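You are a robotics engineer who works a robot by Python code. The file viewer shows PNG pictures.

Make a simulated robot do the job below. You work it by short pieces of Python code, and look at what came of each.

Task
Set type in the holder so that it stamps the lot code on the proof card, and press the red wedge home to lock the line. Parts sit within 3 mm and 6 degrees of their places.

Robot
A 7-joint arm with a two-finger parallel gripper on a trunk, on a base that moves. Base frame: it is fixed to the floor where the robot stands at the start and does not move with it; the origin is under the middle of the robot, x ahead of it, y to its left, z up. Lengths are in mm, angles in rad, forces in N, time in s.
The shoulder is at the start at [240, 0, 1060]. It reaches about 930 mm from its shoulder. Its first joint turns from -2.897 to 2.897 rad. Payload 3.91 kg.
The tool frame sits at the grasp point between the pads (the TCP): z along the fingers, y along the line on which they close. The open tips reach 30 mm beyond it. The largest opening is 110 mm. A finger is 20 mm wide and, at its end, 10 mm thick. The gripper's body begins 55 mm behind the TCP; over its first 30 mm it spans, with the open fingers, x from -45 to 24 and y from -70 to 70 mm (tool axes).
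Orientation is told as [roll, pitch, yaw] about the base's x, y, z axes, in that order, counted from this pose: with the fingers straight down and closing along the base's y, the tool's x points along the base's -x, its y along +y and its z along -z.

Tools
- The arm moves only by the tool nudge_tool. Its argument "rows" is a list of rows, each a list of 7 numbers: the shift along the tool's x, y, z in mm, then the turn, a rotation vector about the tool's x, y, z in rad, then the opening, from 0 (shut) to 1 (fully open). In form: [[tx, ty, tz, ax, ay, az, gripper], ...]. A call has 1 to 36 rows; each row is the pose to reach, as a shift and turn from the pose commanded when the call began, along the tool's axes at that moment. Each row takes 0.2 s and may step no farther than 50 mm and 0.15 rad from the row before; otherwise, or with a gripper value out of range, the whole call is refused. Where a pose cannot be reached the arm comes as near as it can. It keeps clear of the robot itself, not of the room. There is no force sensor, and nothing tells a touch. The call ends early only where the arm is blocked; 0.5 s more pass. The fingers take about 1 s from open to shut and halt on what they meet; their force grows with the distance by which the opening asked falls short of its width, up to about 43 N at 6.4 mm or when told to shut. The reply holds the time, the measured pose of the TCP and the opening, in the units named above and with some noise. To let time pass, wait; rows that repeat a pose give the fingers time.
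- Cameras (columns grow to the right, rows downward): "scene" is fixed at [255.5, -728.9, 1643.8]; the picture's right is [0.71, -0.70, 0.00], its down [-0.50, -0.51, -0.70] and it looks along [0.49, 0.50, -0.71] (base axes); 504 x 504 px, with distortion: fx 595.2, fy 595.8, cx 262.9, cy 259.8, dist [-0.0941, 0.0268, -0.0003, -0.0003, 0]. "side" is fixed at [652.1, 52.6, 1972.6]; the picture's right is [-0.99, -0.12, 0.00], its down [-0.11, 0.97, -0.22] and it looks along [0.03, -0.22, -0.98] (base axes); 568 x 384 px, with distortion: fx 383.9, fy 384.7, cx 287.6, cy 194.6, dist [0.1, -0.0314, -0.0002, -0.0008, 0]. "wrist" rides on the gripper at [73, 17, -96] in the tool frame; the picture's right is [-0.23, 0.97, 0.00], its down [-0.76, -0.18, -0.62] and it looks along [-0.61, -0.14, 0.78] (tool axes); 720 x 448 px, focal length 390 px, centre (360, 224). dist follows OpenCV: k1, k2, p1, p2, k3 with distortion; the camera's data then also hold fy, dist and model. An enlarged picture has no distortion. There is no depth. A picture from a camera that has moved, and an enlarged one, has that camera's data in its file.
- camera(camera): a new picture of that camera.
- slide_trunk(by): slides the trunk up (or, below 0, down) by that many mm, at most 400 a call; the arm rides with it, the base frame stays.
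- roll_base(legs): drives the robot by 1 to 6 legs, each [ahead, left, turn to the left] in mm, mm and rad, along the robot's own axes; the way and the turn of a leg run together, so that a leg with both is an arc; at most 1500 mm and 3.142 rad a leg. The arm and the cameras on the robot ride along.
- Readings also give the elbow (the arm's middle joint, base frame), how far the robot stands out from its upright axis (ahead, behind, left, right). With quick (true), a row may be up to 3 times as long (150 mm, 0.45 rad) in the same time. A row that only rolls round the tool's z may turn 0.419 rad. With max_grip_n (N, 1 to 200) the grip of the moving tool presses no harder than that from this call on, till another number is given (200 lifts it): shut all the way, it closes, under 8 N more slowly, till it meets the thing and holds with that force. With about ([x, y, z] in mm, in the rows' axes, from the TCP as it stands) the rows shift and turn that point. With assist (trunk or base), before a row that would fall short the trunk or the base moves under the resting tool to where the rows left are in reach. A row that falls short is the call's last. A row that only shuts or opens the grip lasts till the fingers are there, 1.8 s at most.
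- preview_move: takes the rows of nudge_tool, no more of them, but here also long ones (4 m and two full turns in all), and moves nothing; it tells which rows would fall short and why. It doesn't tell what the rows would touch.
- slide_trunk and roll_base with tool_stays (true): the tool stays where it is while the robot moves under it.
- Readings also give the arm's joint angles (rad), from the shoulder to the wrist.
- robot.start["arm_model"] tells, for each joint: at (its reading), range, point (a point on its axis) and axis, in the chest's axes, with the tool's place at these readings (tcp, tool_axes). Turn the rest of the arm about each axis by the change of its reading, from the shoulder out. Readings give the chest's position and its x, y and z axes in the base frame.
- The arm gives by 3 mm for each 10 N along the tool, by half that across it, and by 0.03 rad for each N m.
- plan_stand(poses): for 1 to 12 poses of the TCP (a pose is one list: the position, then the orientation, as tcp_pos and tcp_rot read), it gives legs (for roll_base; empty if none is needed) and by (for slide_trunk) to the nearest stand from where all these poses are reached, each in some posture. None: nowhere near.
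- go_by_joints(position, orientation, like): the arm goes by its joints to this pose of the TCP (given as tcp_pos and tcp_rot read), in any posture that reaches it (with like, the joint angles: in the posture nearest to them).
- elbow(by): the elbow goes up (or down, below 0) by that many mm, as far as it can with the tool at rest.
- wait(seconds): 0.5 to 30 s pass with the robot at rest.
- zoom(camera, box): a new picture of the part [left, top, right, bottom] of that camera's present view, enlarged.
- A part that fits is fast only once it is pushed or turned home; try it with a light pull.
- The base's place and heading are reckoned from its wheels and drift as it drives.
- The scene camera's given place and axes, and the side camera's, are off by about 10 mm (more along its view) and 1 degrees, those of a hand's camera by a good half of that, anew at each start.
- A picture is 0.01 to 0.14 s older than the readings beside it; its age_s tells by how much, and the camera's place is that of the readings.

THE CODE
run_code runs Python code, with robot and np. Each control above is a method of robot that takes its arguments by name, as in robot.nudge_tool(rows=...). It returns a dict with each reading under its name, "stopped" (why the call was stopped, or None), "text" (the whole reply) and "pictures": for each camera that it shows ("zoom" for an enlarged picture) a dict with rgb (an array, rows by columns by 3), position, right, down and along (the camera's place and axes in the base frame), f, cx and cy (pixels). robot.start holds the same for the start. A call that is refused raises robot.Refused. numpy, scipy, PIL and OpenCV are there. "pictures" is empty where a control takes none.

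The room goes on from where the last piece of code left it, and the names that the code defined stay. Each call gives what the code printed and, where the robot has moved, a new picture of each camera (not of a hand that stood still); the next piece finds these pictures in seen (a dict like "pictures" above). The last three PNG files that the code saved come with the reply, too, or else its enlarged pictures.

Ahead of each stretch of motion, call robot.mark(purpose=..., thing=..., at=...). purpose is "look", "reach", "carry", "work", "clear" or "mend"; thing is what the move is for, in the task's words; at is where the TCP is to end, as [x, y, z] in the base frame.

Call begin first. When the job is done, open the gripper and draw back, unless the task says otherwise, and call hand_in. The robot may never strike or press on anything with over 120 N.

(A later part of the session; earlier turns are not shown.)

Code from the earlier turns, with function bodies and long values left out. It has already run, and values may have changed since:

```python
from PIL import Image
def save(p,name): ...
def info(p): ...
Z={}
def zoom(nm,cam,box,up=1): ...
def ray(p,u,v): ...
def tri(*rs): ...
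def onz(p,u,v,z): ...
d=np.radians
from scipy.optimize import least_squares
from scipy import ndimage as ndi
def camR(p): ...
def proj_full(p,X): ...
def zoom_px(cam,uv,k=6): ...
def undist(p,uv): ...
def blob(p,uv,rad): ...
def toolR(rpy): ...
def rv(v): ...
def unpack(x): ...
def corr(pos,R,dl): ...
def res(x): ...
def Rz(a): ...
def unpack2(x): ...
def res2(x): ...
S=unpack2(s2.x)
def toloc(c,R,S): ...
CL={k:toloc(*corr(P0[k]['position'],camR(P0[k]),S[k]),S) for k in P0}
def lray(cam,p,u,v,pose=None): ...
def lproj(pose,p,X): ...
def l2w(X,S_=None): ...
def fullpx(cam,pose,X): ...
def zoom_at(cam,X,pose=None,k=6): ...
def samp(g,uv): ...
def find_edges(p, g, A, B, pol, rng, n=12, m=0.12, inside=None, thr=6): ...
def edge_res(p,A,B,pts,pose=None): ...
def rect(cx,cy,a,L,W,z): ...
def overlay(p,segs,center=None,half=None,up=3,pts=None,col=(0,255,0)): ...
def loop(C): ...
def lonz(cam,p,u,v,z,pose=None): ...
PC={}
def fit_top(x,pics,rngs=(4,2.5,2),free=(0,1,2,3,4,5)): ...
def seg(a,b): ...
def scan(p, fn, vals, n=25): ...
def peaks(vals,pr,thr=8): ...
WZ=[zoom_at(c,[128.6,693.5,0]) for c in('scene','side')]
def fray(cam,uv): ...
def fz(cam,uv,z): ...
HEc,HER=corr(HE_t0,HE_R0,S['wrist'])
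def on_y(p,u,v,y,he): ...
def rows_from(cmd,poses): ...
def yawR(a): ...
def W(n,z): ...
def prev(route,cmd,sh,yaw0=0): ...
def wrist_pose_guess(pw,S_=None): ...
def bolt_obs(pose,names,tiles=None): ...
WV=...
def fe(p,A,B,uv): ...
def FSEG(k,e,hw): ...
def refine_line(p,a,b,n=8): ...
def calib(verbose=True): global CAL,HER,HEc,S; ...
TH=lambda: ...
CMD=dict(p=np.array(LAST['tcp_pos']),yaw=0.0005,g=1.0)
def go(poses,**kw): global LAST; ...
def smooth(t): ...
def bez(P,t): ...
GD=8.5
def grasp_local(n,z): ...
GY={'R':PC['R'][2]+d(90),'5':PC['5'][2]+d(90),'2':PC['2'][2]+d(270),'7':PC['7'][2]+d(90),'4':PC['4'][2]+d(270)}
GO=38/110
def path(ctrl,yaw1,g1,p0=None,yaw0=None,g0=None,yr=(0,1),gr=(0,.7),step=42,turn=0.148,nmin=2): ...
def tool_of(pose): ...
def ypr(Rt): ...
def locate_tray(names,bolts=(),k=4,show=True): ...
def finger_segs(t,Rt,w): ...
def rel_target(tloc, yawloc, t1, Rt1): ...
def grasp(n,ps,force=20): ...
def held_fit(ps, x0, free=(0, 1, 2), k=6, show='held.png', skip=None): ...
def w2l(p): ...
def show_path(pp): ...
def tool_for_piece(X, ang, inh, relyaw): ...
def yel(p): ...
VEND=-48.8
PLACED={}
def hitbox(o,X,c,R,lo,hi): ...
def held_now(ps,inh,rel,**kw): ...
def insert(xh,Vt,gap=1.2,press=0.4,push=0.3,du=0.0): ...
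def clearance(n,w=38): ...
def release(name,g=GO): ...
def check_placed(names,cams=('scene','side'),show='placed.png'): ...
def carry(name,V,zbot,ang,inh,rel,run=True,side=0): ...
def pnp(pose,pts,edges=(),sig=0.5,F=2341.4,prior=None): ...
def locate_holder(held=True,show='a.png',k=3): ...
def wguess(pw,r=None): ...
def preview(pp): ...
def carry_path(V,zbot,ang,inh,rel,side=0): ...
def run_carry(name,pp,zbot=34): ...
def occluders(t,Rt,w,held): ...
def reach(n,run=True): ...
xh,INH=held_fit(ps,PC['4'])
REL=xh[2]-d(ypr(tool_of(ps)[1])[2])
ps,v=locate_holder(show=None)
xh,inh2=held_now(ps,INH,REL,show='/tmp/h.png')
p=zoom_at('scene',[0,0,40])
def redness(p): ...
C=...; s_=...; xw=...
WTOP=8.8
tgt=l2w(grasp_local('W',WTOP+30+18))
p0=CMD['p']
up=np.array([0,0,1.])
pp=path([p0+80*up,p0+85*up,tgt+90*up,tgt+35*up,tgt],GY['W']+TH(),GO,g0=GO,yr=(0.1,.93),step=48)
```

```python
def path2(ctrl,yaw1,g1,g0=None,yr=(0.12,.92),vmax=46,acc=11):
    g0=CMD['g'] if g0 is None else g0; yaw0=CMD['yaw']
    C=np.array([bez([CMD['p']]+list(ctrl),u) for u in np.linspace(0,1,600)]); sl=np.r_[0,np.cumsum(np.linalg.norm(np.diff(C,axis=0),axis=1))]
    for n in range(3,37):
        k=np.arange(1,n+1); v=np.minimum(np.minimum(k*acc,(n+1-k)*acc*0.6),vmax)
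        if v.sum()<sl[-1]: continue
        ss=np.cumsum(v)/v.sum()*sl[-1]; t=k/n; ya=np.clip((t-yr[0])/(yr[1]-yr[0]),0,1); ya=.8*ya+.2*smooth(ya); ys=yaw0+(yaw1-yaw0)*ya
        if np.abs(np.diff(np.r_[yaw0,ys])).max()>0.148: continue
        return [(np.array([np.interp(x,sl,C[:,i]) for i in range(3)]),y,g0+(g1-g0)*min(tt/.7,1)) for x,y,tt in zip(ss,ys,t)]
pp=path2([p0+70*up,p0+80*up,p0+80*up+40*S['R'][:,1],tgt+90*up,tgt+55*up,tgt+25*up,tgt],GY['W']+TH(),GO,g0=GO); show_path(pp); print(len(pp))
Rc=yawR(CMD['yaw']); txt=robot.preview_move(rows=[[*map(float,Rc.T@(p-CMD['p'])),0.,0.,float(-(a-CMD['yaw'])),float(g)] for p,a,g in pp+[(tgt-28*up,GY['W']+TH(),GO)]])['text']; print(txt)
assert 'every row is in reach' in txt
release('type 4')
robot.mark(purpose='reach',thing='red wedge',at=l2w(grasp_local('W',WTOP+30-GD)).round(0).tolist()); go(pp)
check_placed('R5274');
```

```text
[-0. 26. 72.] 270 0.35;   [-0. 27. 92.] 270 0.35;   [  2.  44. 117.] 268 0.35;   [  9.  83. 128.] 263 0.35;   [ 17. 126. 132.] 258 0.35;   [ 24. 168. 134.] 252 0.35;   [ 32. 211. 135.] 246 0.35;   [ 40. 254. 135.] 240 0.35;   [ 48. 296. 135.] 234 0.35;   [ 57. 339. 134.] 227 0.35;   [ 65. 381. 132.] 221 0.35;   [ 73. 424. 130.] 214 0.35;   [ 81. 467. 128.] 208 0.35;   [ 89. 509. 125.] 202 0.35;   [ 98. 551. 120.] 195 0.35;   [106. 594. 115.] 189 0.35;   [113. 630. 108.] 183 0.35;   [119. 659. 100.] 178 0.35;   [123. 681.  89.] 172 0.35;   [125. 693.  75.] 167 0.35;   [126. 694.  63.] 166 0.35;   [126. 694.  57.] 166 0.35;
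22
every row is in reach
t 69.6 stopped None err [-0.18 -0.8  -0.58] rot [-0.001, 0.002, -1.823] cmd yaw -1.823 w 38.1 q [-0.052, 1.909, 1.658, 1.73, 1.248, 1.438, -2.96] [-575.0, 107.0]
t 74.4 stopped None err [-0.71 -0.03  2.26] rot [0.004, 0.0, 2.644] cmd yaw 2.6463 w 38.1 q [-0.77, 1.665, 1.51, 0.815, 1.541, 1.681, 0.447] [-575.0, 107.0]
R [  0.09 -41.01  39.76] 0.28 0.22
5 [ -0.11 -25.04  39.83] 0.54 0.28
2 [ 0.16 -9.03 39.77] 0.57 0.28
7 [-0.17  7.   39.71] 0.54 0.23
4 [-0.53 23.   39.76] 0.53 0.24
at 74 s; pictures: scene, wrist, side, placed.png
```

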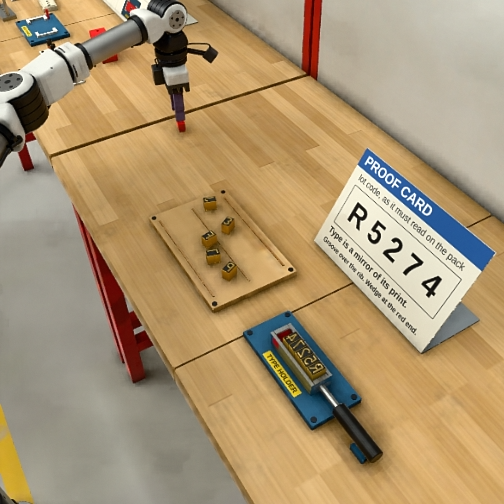

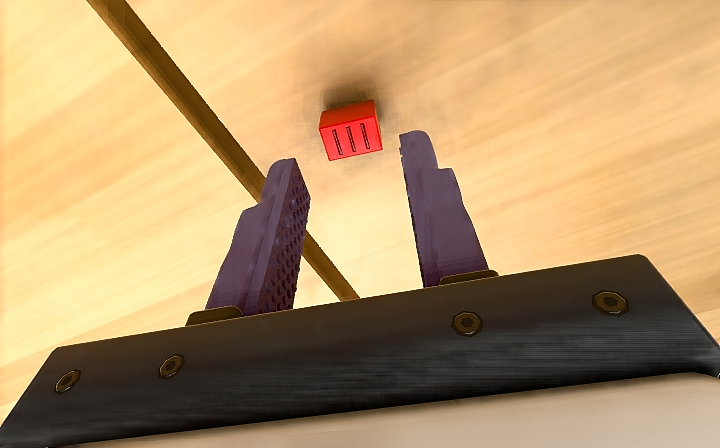

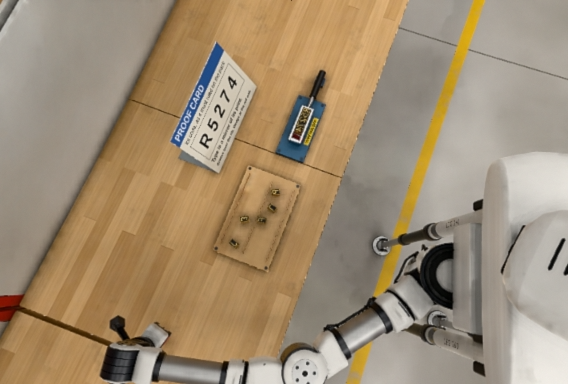

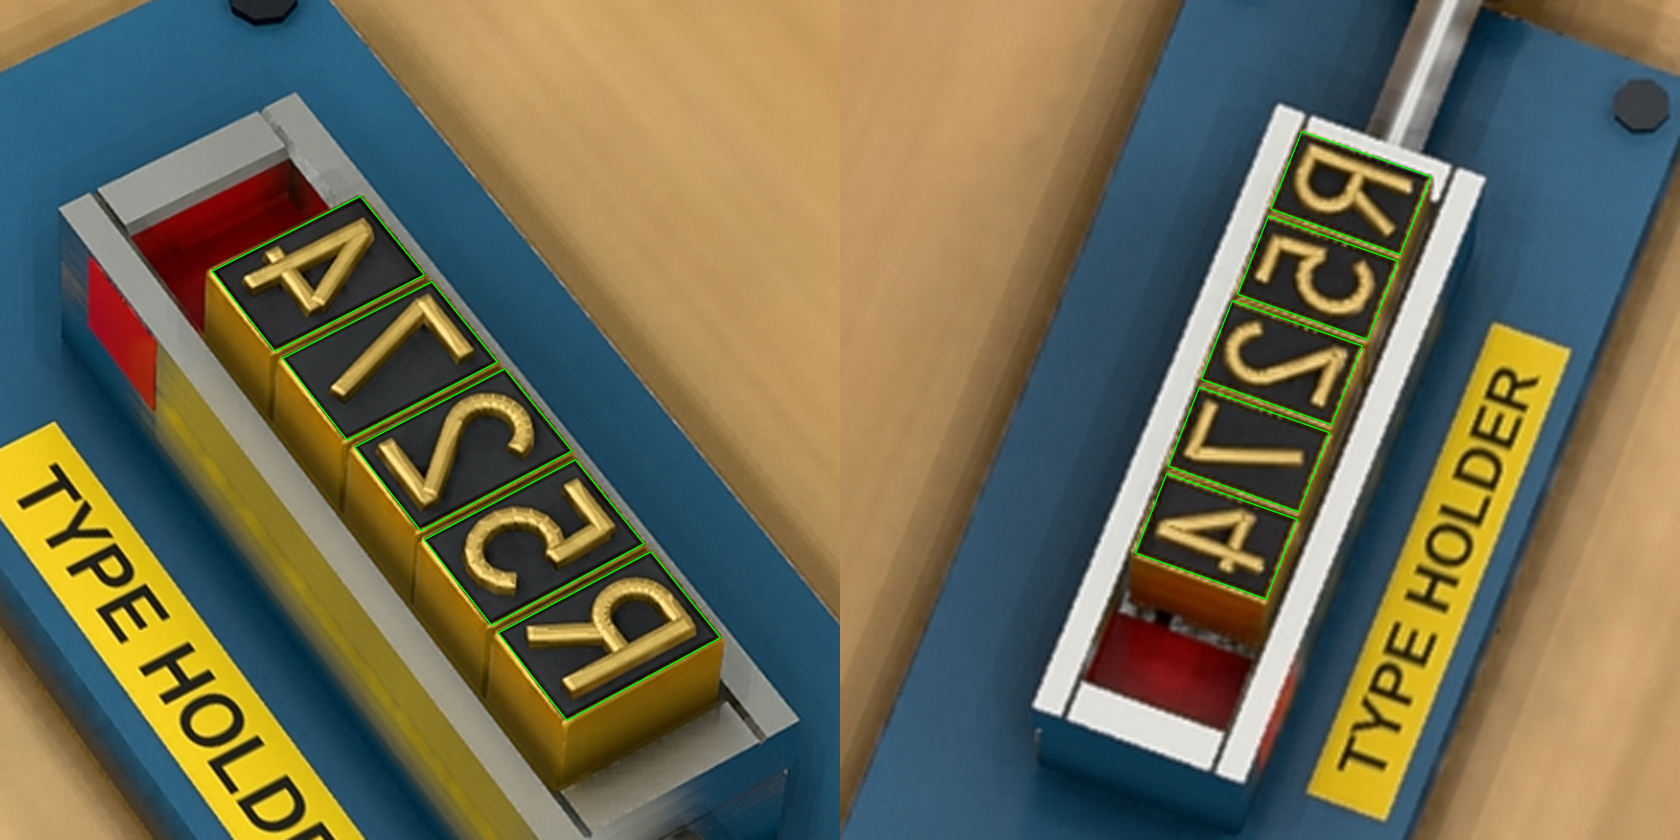

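```python
pw=robot.camera(camera='wrist')['pictures']['wrist']; ps=wguess(pw); t1,Rt1=tool_of(ps); print(t1,ypr(Rt1))
def wedge_fit(ps,x0,free=(0,1,2,3,4),held=False,show='w.png',rngs=(2,.8,.4),k=5):
    p=zoom_at('wrist',[x0[0],x0[1],x0[5]-5],ps,k); x=np.array(x0,float); free=list(free); a=p['rgb'].astype(float); sc=p['f']/((np.array([x[0],x[1],x[5]])-ps[0])@ps[1][:,2]); t,Rt=tool_of(ps)
    for rng in rngs:
        C=rect(*x); E=[]
        for i,(A,B) in enumerate(loop(C)):
            m=(A+B)/2-C.mean(0)
            if held and m@Rt[:,1]>8: continue
            near=m@Rt[:,0]>5 or m@Rt[:,1]>8
            g=a[...,0] if near else a[...,0]-a[...,1]
            E.append((i,find_edges(p,g,A,B,-1,rng*sc,n=14,m=0.15,inside=C.mean(0),thr=1.5)))
        def f(y):
            xx=x.copy(); xx[free]=y; L=loop(rect(*xx)); return np.concatenate([edge_res(p,*L[i],e) for i,e in E])
        s_=least_squares(f,x[free],loss='soft_l1',f_scale=0.7); x[free]=s_.x
    Image.fromarray(overlay(p,loop(rect(*x)),up=2,pts=np.vstack([e for i,e in E]))).save(show)
    inh=Rt.T@(np.array([x[0],x[1],x[5]])-t); print('wedge',x,np.degrees(x[2]).round(2),'in hand',inh,'rel yaw',(np.degrees(x[2])-ypr(Rt)[2]).round(2),'res',np.median(np.abs(s_.fun)).round(2),len(s_.fun))
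    return x,inh,p
xw2,inh,pwz=wedge_fit(ps,[*xw[:3],24,16,WTOP])
p=zoom_at('scene',t1-[0,0,35]); a=overlay(p,finger_segs(t1,Rt1,38.1)+loop(rect(*xw2)),t1-[0,0,35],80,6); Image.fromarray(a).save('a.png')
```

```text
[125.39 694.37  57.94] [  0.37  -0.01 165.97]
wedge [127.6  693.54   1.32  23.79  15.38   8.8 ] 75.64 in hand [ 2.36 -0.04 49.14] rel yaw -90.34 res 0.07 56
at 74 s; pictures: w.png, a.png
```

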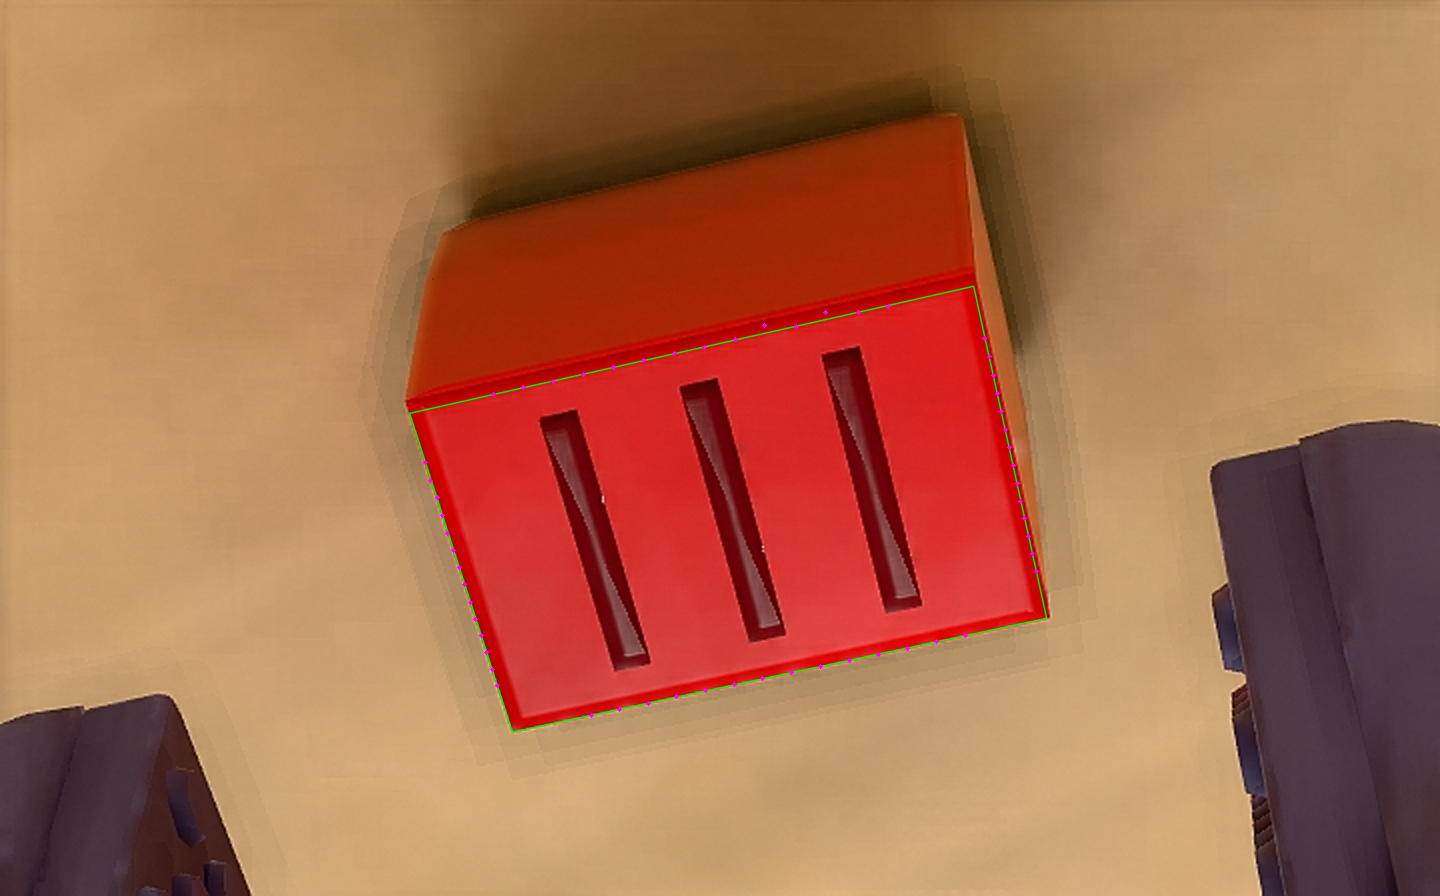

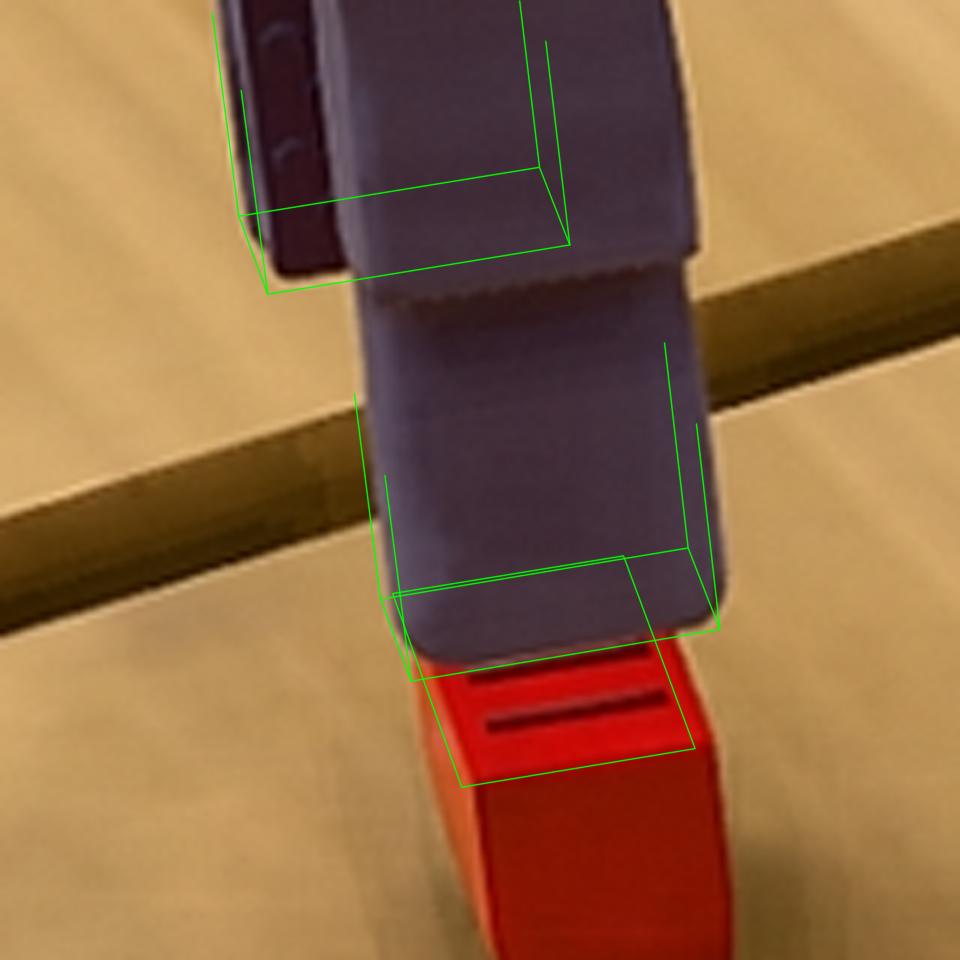

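```python
# move so that the wedge's top ends at (3.2, 0, 22) in the hand
cur=inh+[0.3,0,0]; dl=Rt1@(cur-np.array([3.2,0,22.0])); p=CMD['p']+S['R']@dl; a=CMD['yaw']+d(-0.3); print(dl)
go(path([p+[0,0,12],p],a,CMD['g'],step=12,nmin=4)+[(p,a,0.0)],max_grip_n=40)
pw=robot.camera(camera='wrist')['pictures']['wrist']; ps=wguess(pw); t1,Rt1=tool_of(ps); print(t1,ypr(Rt1))
X=t1+Rt1@np.array([2.9,0,22.0])
xw3,inh,pwz=wedge_fit(ps,[X[0],X[1],xw2[2],23.79,15.38,X[2]],free=(0,1,2,5),held=True)
```

```text
[ -0.56   0.   -27.14]
t 76.1 stopped None err [ 1.19 -1.48  1.1 ] rot [0.004, -0.001, 2.646] cmd yaw 2.641 w 22.8 q [-0.778, 1.628, 1.525, 0.838, 1.555, 1.642, 0.435] [-575.0, 107.0]
[125.71 694.01  30.34] [  0.31   0.02 166.04]
wedge [130.97 690.62   1.32  23.79  15.38  14.88] 75.78 in hand [ 5.92  1.94 15.47] rel yaw -90.26 res 0.18 42
at 76 s; pictures: scene, wrist, side, w.png
```

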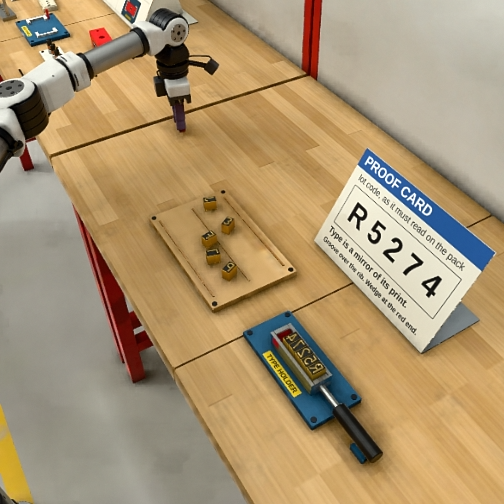

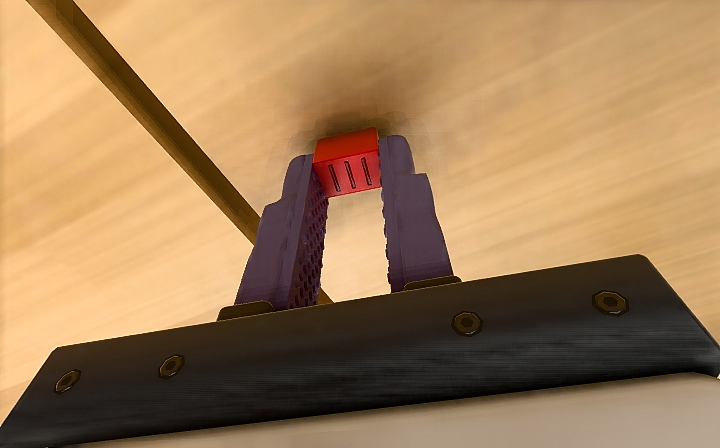

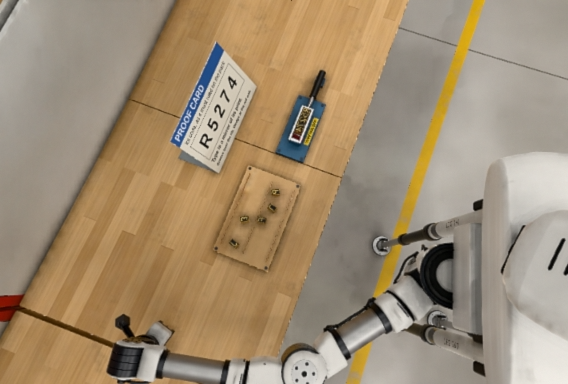

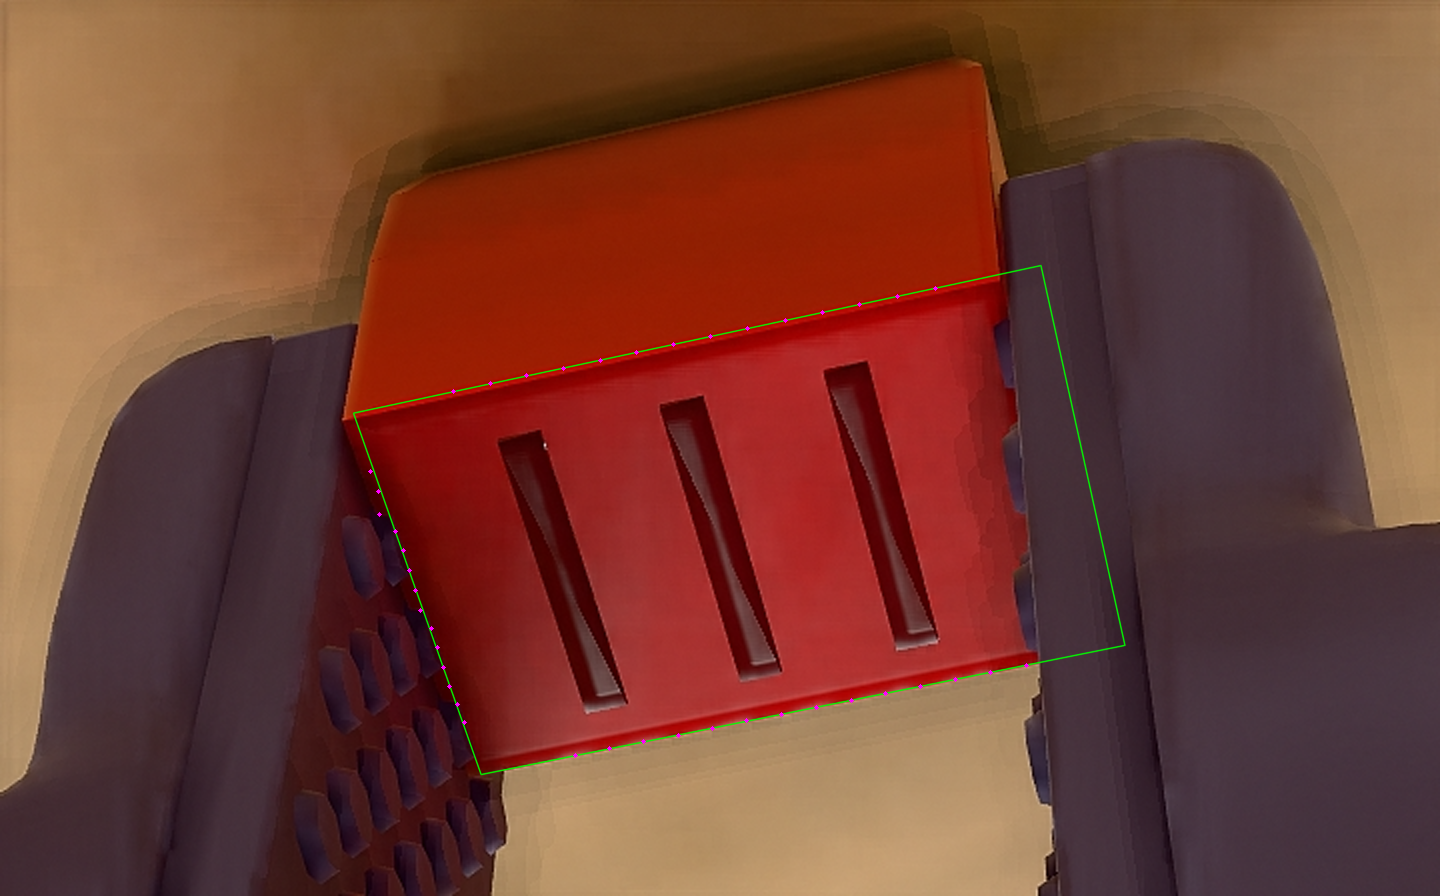

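```python
def ridges(show=None):
    # centres of the three dark ridges on the wedge, as rays in the tool frame
    he=(HEc,HER); p=zoom_at('wrist',[3,0,26],he,5); a=ndi.gaussian_filter(p['rgb'].astype(float),(1,1,0))
    m=ndi.binary_fill_holes((a[...,0]>110)&(a[...,0]>2.2*a[...,1])&(a[...,0]>2.2*a[...,2])); R_=a[...,0]
    bg=ndi.grey_closing(R_,size=(1,45)); dk=ndi.binary_fill_holes((R_<0.72*bg)&m); lab,n=ndi.label(ndi.binary_opening(dk,iterations=2))
    ar=ndi.sum(dk,lab,range(1,n+1)); idx=np.argsort(ar)[-3:]+1; cs=sorted([ndi.center_of_mass(lab==i)[::-1] for i in idx]); cs=np.array(cs)+0.5
    if show:
        im=p['rgb'].copy(); im[np.isin(lab,idx)&~ndi.binary_erosion(np.isin(lab,idx))]=(0,255,0); Image.fromarray(im).resize((1440,896)).save(show)
    return p,cs,ar[idx-1]
def ridge_pts(p,cs,z): return np.array([lonz(None,p,u,v_,z,(HEc,HER)) for u,v_ in cs])
p,cs,ar=ridges('w.png'); print(cs,ar)
for z in(21,21.5,22,22.5):
    Q=ridge_pts(p,cs,z); print(z,Q.mean(0),np.linalg.norm(np.diff(Q,axis=0),axis=1),np.degrees(np.arctan2(*(Q[2]-Q[0])[[0,1]])).round(2))
RID0=cs.copy()
# bench height from the plate's lower edge in the start pictures
for c,uu in(('wrist',np.arange(-70,-35,.05)),):
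    q=Z['w_hold']; q['pose']=CL['wrist']; print(peaks(uu,scan(q,lambda u:seg([u,-25,-0.6],[u,25,-0.6]),uu)))
```

```text
[[281.15 279.37]
 [360.47 263.1 ]
 [440.58 246.39]] [3051. 3130. 3168.]
21 [ 2.66  0.04 21.  ] [5.99 5.99] -0.11
21.5 [ 2.36 -0.04 21.5 ] [6.02 6.01] -0.11
22 [ 2.07 -0.13 22.  ] [6.04 6.04] -0.11
22.5 [ 1.77 -0.21 22.5 ] [6.07 6.06] -0.11
[(-58.15, -35), (-57.4, -16), (-56.2, -10), (-54.85, -29), (-54.1, 10), (-53.65, -117), (-53.2, 23), (-52.3, 10), (-51.65, 8), (-46.55, 10), (-46.1, 9), (-45.5, 8), (-43.9, 20), (-40.9, -15), (-40.2, -41), (-39.75, 314), (-39.35, -65), (-38.6, 26), (-37.0, 28), (-36.5, -191), (-35.3, 91)]
at 76 s; pictures: w.png
```

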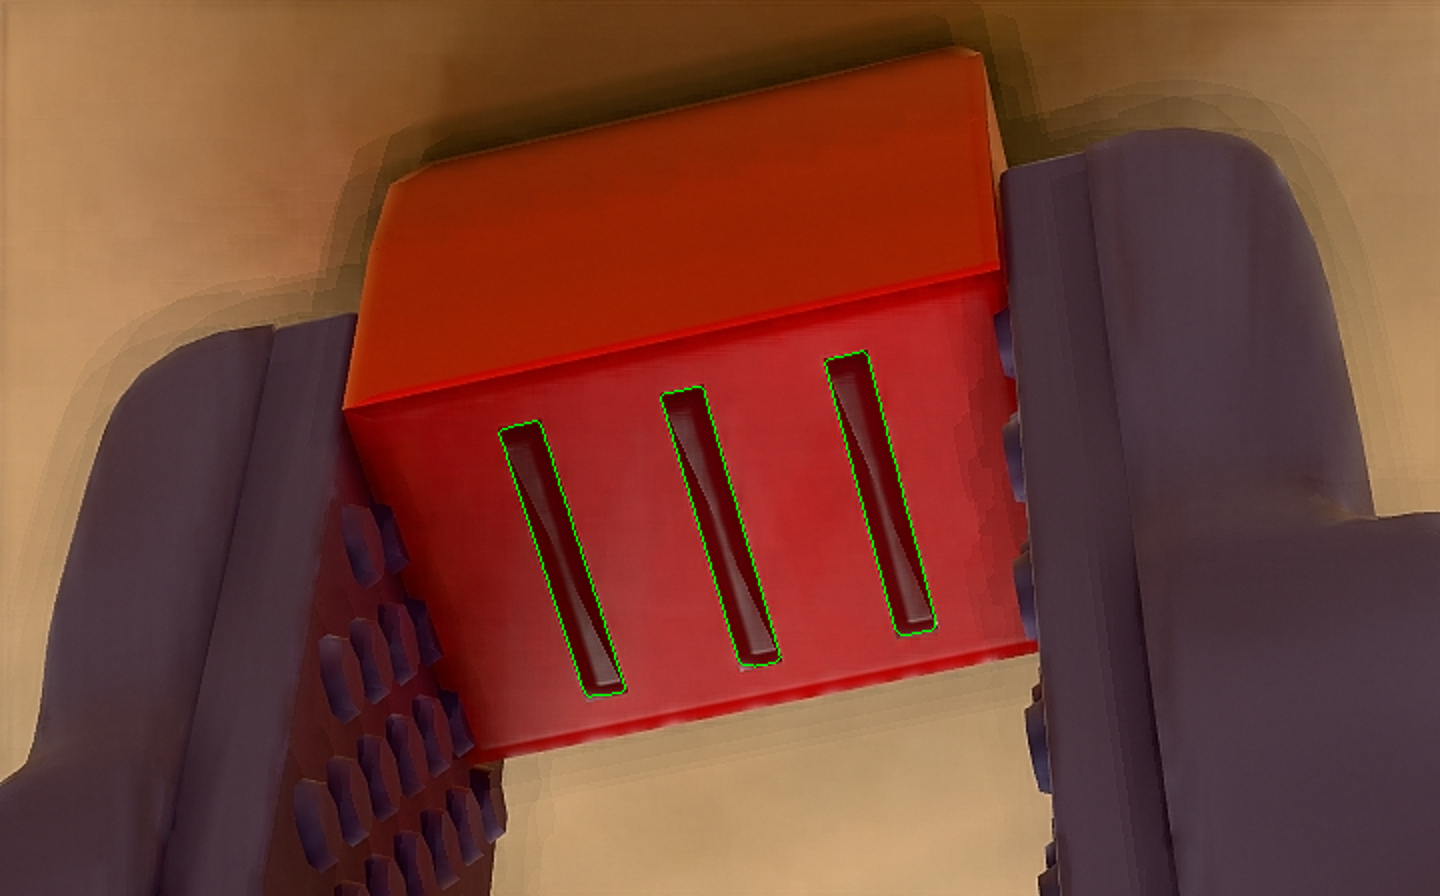

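```python
INH=np.array([2.55,0,21.45]); REL=d(-90.1)
tl,ty=tool_for_piece([0,42.0,56],0,INH,REL); tgt=l2w(tl); p0=CMD['p']; vv=S['R'][:,1]
pp=path2([p0+70*up,p0+95*up,p0+100*up-40*vv,tgt+60*up+30*vv,tgt+50*up+10*vv,tgt+25*up+4*vv,tgt],ty+TH(),0.0); show_path(pp); print(len(pp))
robot.mark(purpose='carry',thing='red wedge',at=(tgt-[0,0,14]).round(0).tolist()); go(pp)
ps,v=locate_holder(); t1,Rt1=tool_of(ps)
p,cs,ar=ridges('w.png'); print(cs-RID0)
X=t1+Rt1@INH; xh=np.array([X[0],X[1],d(ypr(Rt1)[2])+REL,24,16,X[2]]); print(xh,np.degrees(xh[2]))
p=zoom_at('scene',[0,30,40]); Image.fromarray(overlay(p,loop(rect(*xh)),[0,35,42],110,4)).save('c.png')
```

```text
[125. 694.  40.] 166 0.0;   [125. 693.  62.] 166 0.0;   [123. 680.  90.] 164 0.0;   [116. 641. 106.] 160 0.0;   [108. 598. 114.] 156 0.0;   [ 99. 554. 119.] 152 0.0;   [ 91. 510. 122.] 147 0.0;   [ 82. 466. 124.] 142 0.0;   [ 73. 422. 125.] 137 0.0;   [ 65. 379. 126.] 133 0.0;   [ 56. 335. 126.] 128 0.0;   [ 47. 291. 126.] 123 0.0;   [ 38. 247. 126.] 118 0.0;   [ 30. 203. 124.] 113 0.0;   [ 21. 159. 122.] 108 0.0;   [ 13. 121. 118.] 104 0.0;   [  7.  90. 113.] 99 0.0;   [  3.  66. 106.] 95 0.0;   [ 0. 50. 96.] 91 0.0;   [ 0. 46. 84.] 90 0.0;   [-0. 45. 77.] 90 0.0;
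21
t 80.8 stopped None err [0.75 0.2  1.94] rot [-0.001, 0.003, 1.322] cmd yaw 1.3191 w 22.8 q [-0.11, 1.77, 1.494, 1.759, 1.361, 1.606, 0.159] [-575.0, 107.0]
tool by readings [ 0.27 44.7  78.46] [-0.01  0.04 90.17] by picture [-0.13 44.2  77.68] [ 0.02  0.04 90.21] res 0.07 108
[[-0.14  0.02]
 [-0.11  0.09]
 [-0.01  0.31]]
[-0.13 41.64  0.   24.   16.   56.23] 0.10637326684527082
at 81 s; pictures: scene, wrist, side, a.png, w.png, c.png
```

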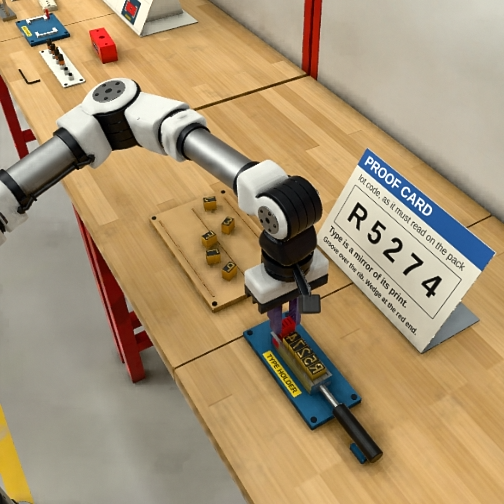

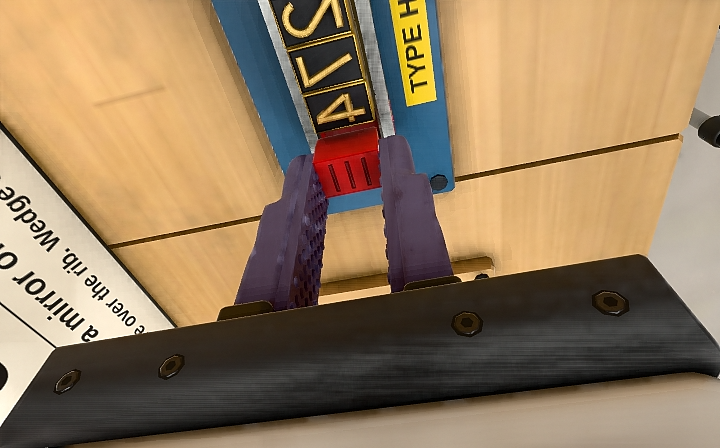

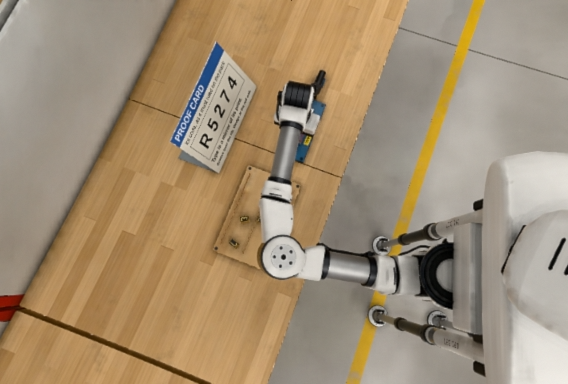

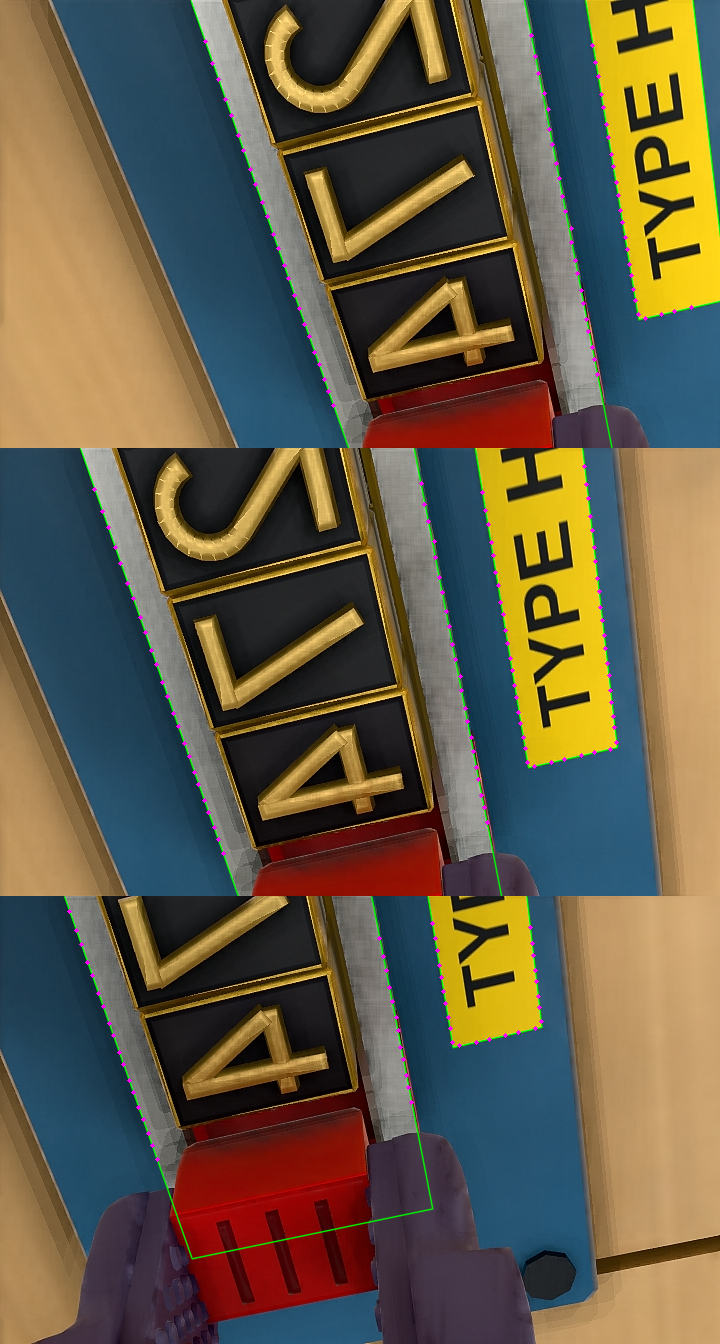

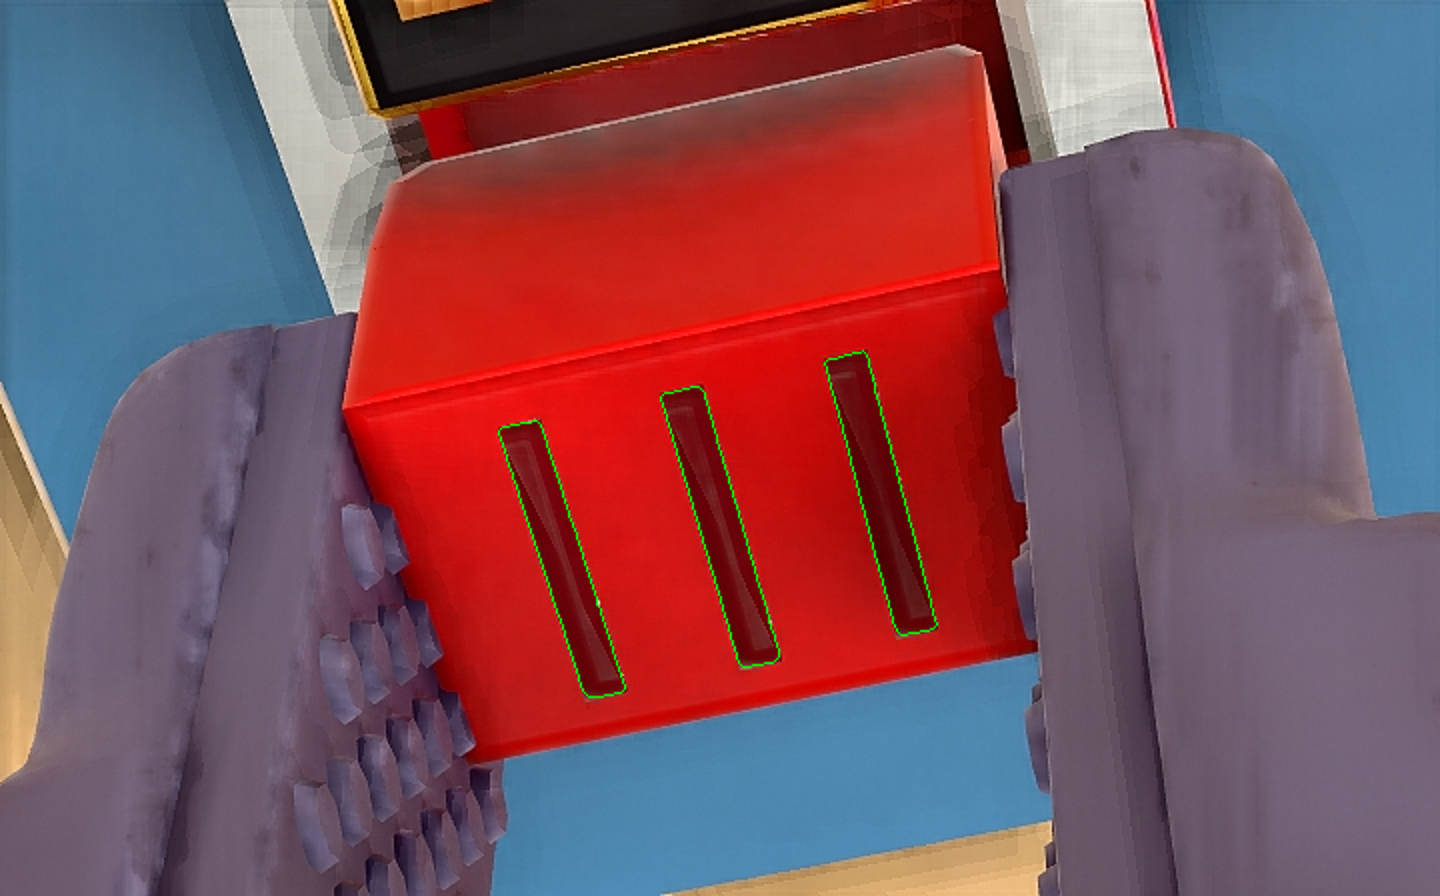

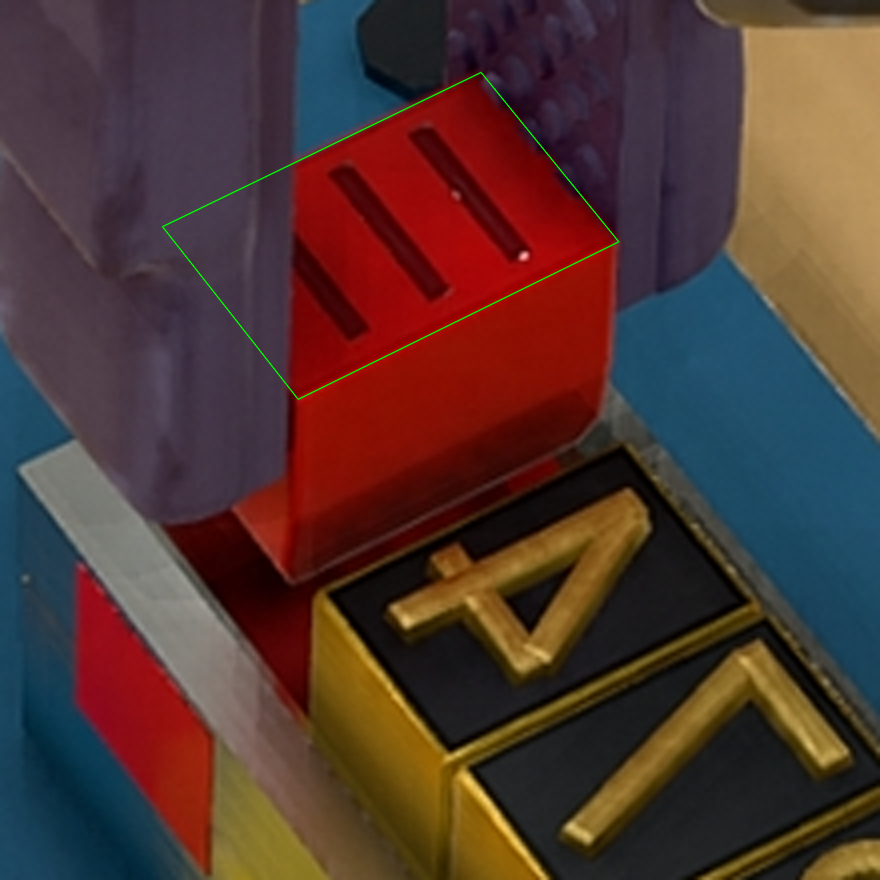

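```python
p0=CMD['p'].copy(); a=CMD['yaw']-xh[2]; xh0=xh.copy()
def PW(V,z): return p0+S['R']@np.array([-xh0[0],V-xh0[1],z-xh0[5]])
robot.mark(purpose='carry',thing='red wedge',at=PW(40.5,38.8).round(0).tolist())
go([(PW(40.6,53.5),a,0.),(PW(40.4,50),a,0.),(PW(40.4,46.5),a,0.),(PW(40.4,43.5),a,0.),(PW(40.4,41),a,0.),(PW(40.4,38.6),a,0.)])
def wedge_state():
    ps,v=locate_holder(show=None); t1,Rt1=tool_of(ps); p,cs,ar=ridges('w.png'); print('ridge shift px',(cs-RID0).mean(0))
    X=t1+Rt1@INH; xh=np.array([X[0],X[1],d(ypr(Rt1)[2])+REL,24,16,X[2]]); print('wedge',X,np.degrees(xh[2]).round(2),'asked z',round(w2l(CMD['p'])[2]-w2l(p0)[2]+xh0[5],2))
    p=zoom_at('scene',[0,30,40]); Image.fromarray(overlay(p,loop(rect(*xh)),[0,30,36],110,4)).save('c.png'); return xh
xh=wedge_state()
```

```text
t 82.3 stopped None err [ 0.31 -1.37  2.87] rot [-0.001, 0.003, 1.322] cmd yaw 1.3172 w 22.8 q [-0.106, 1.751, 1.518, 1.768, 1.386, 1.583, 0.154] [-575.0, 107.0]
tool by readings [ 0.38 42.81 61.21] [-0.03  0.11 90.19] by picture [ 0.54 42.75 60.99] [ 0.73 -0.07 90.23] res 0.09 95
ridge shift px [-0.11 -0.  ]
wedge [ 0.27 40.23 39.54] 0.13 asked z 38.6
at 82 s; pictures: scene, wrist, side, w.png, c.png
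```

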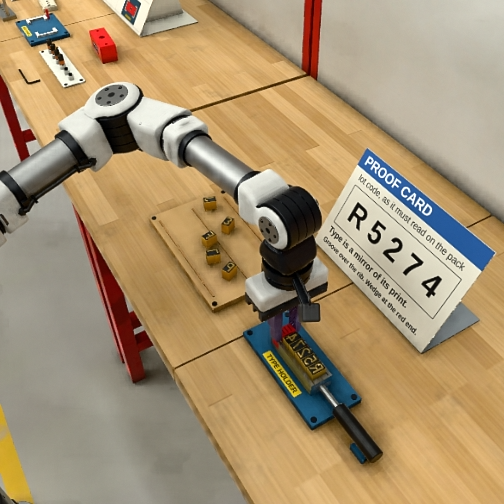

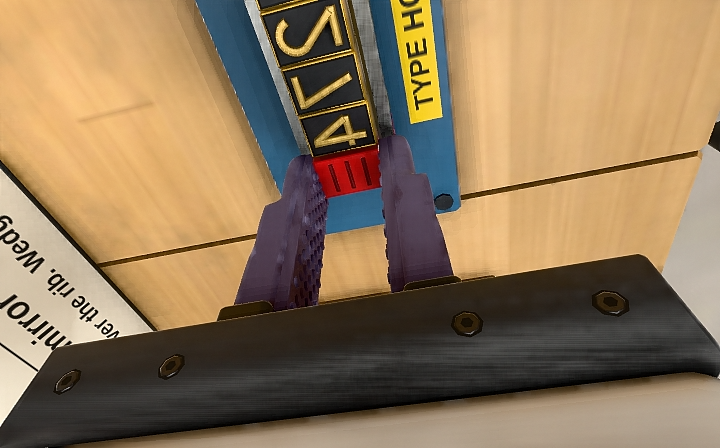

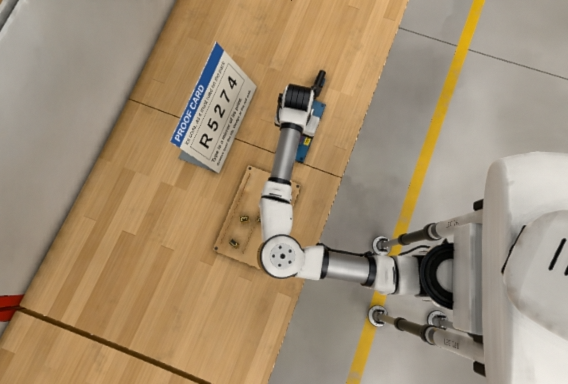

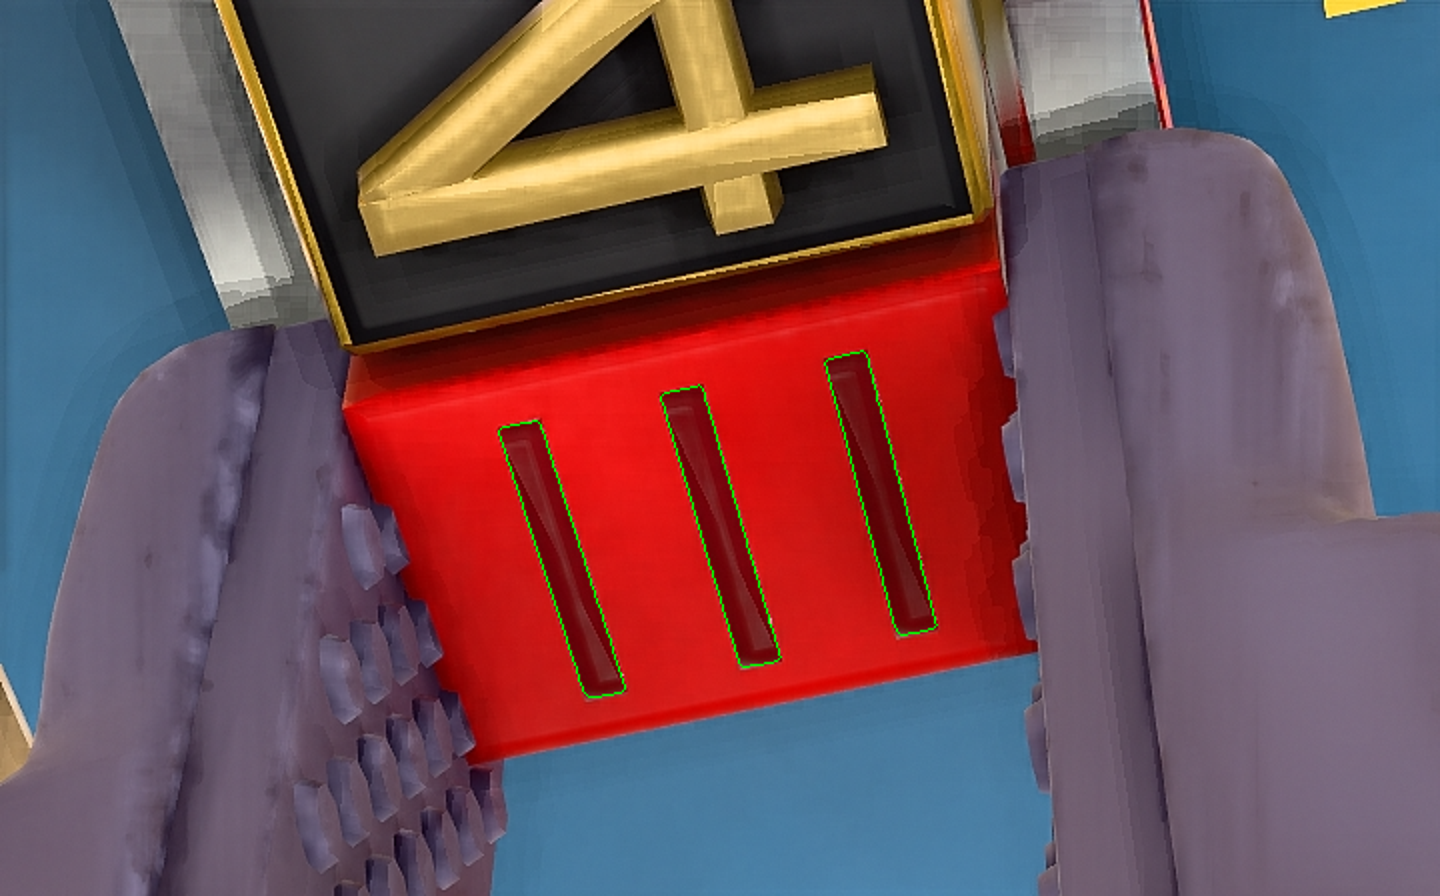

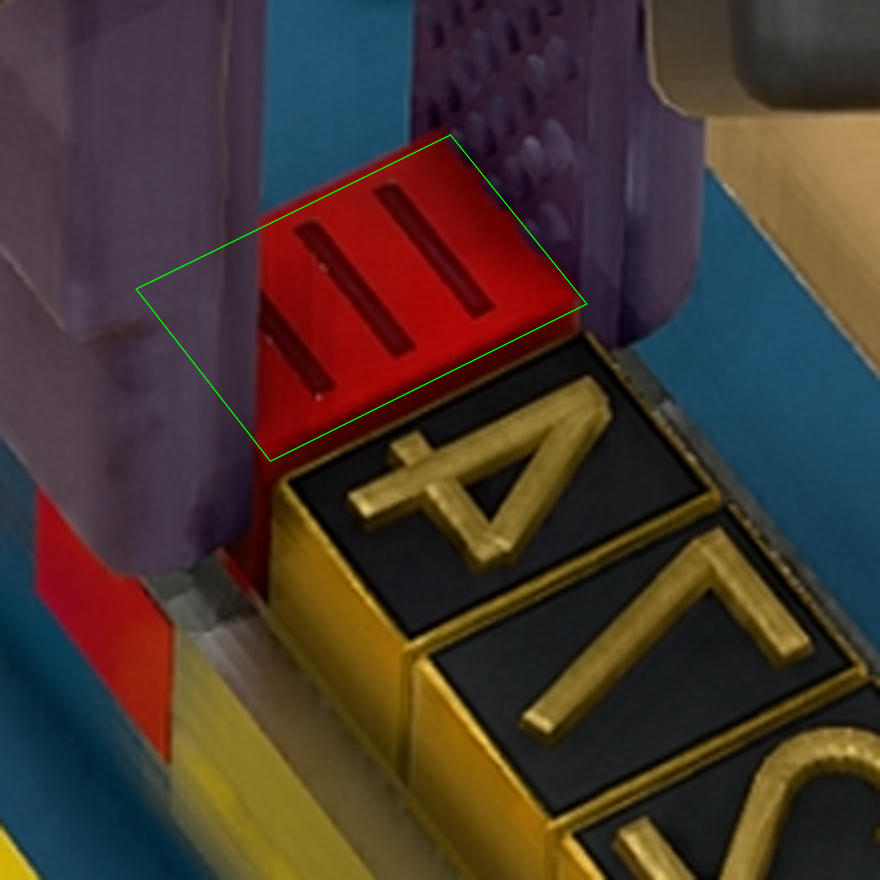

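```python
robot.mark(purpose='work',thing='red wedge',at=PW(40.4,38.8).round(0).tolist())
go([(PW(40.4,z),a,0.) for z in(37,35.3,33.6,32)])
xh=wedge_state()
```

```text
t 83.3 stopped None err [-0.2  -0.87  8.77] rot [-0.001, 0.003, 1.322] cmd yaw 1.3172 w 22.8 q [-0.106, 1.747, 1.522, 1.765, 1.388, 1.583, 0.155] [-575.0, 107.0]
tool by readings [ 0.14 42.95 56.97] [ 0.13  0.12 90.24] by picture [ 0.11 42.94 60.66] [ 0.23  0.08 90.24] res 0.07 95
ridge shift px [-0.45  0.28]
wedge [ 0.04 40.36 39.22] 0.14 asked z 32.0
at 83 s; pictures: scene, wrist, side, w.png, c.png
```

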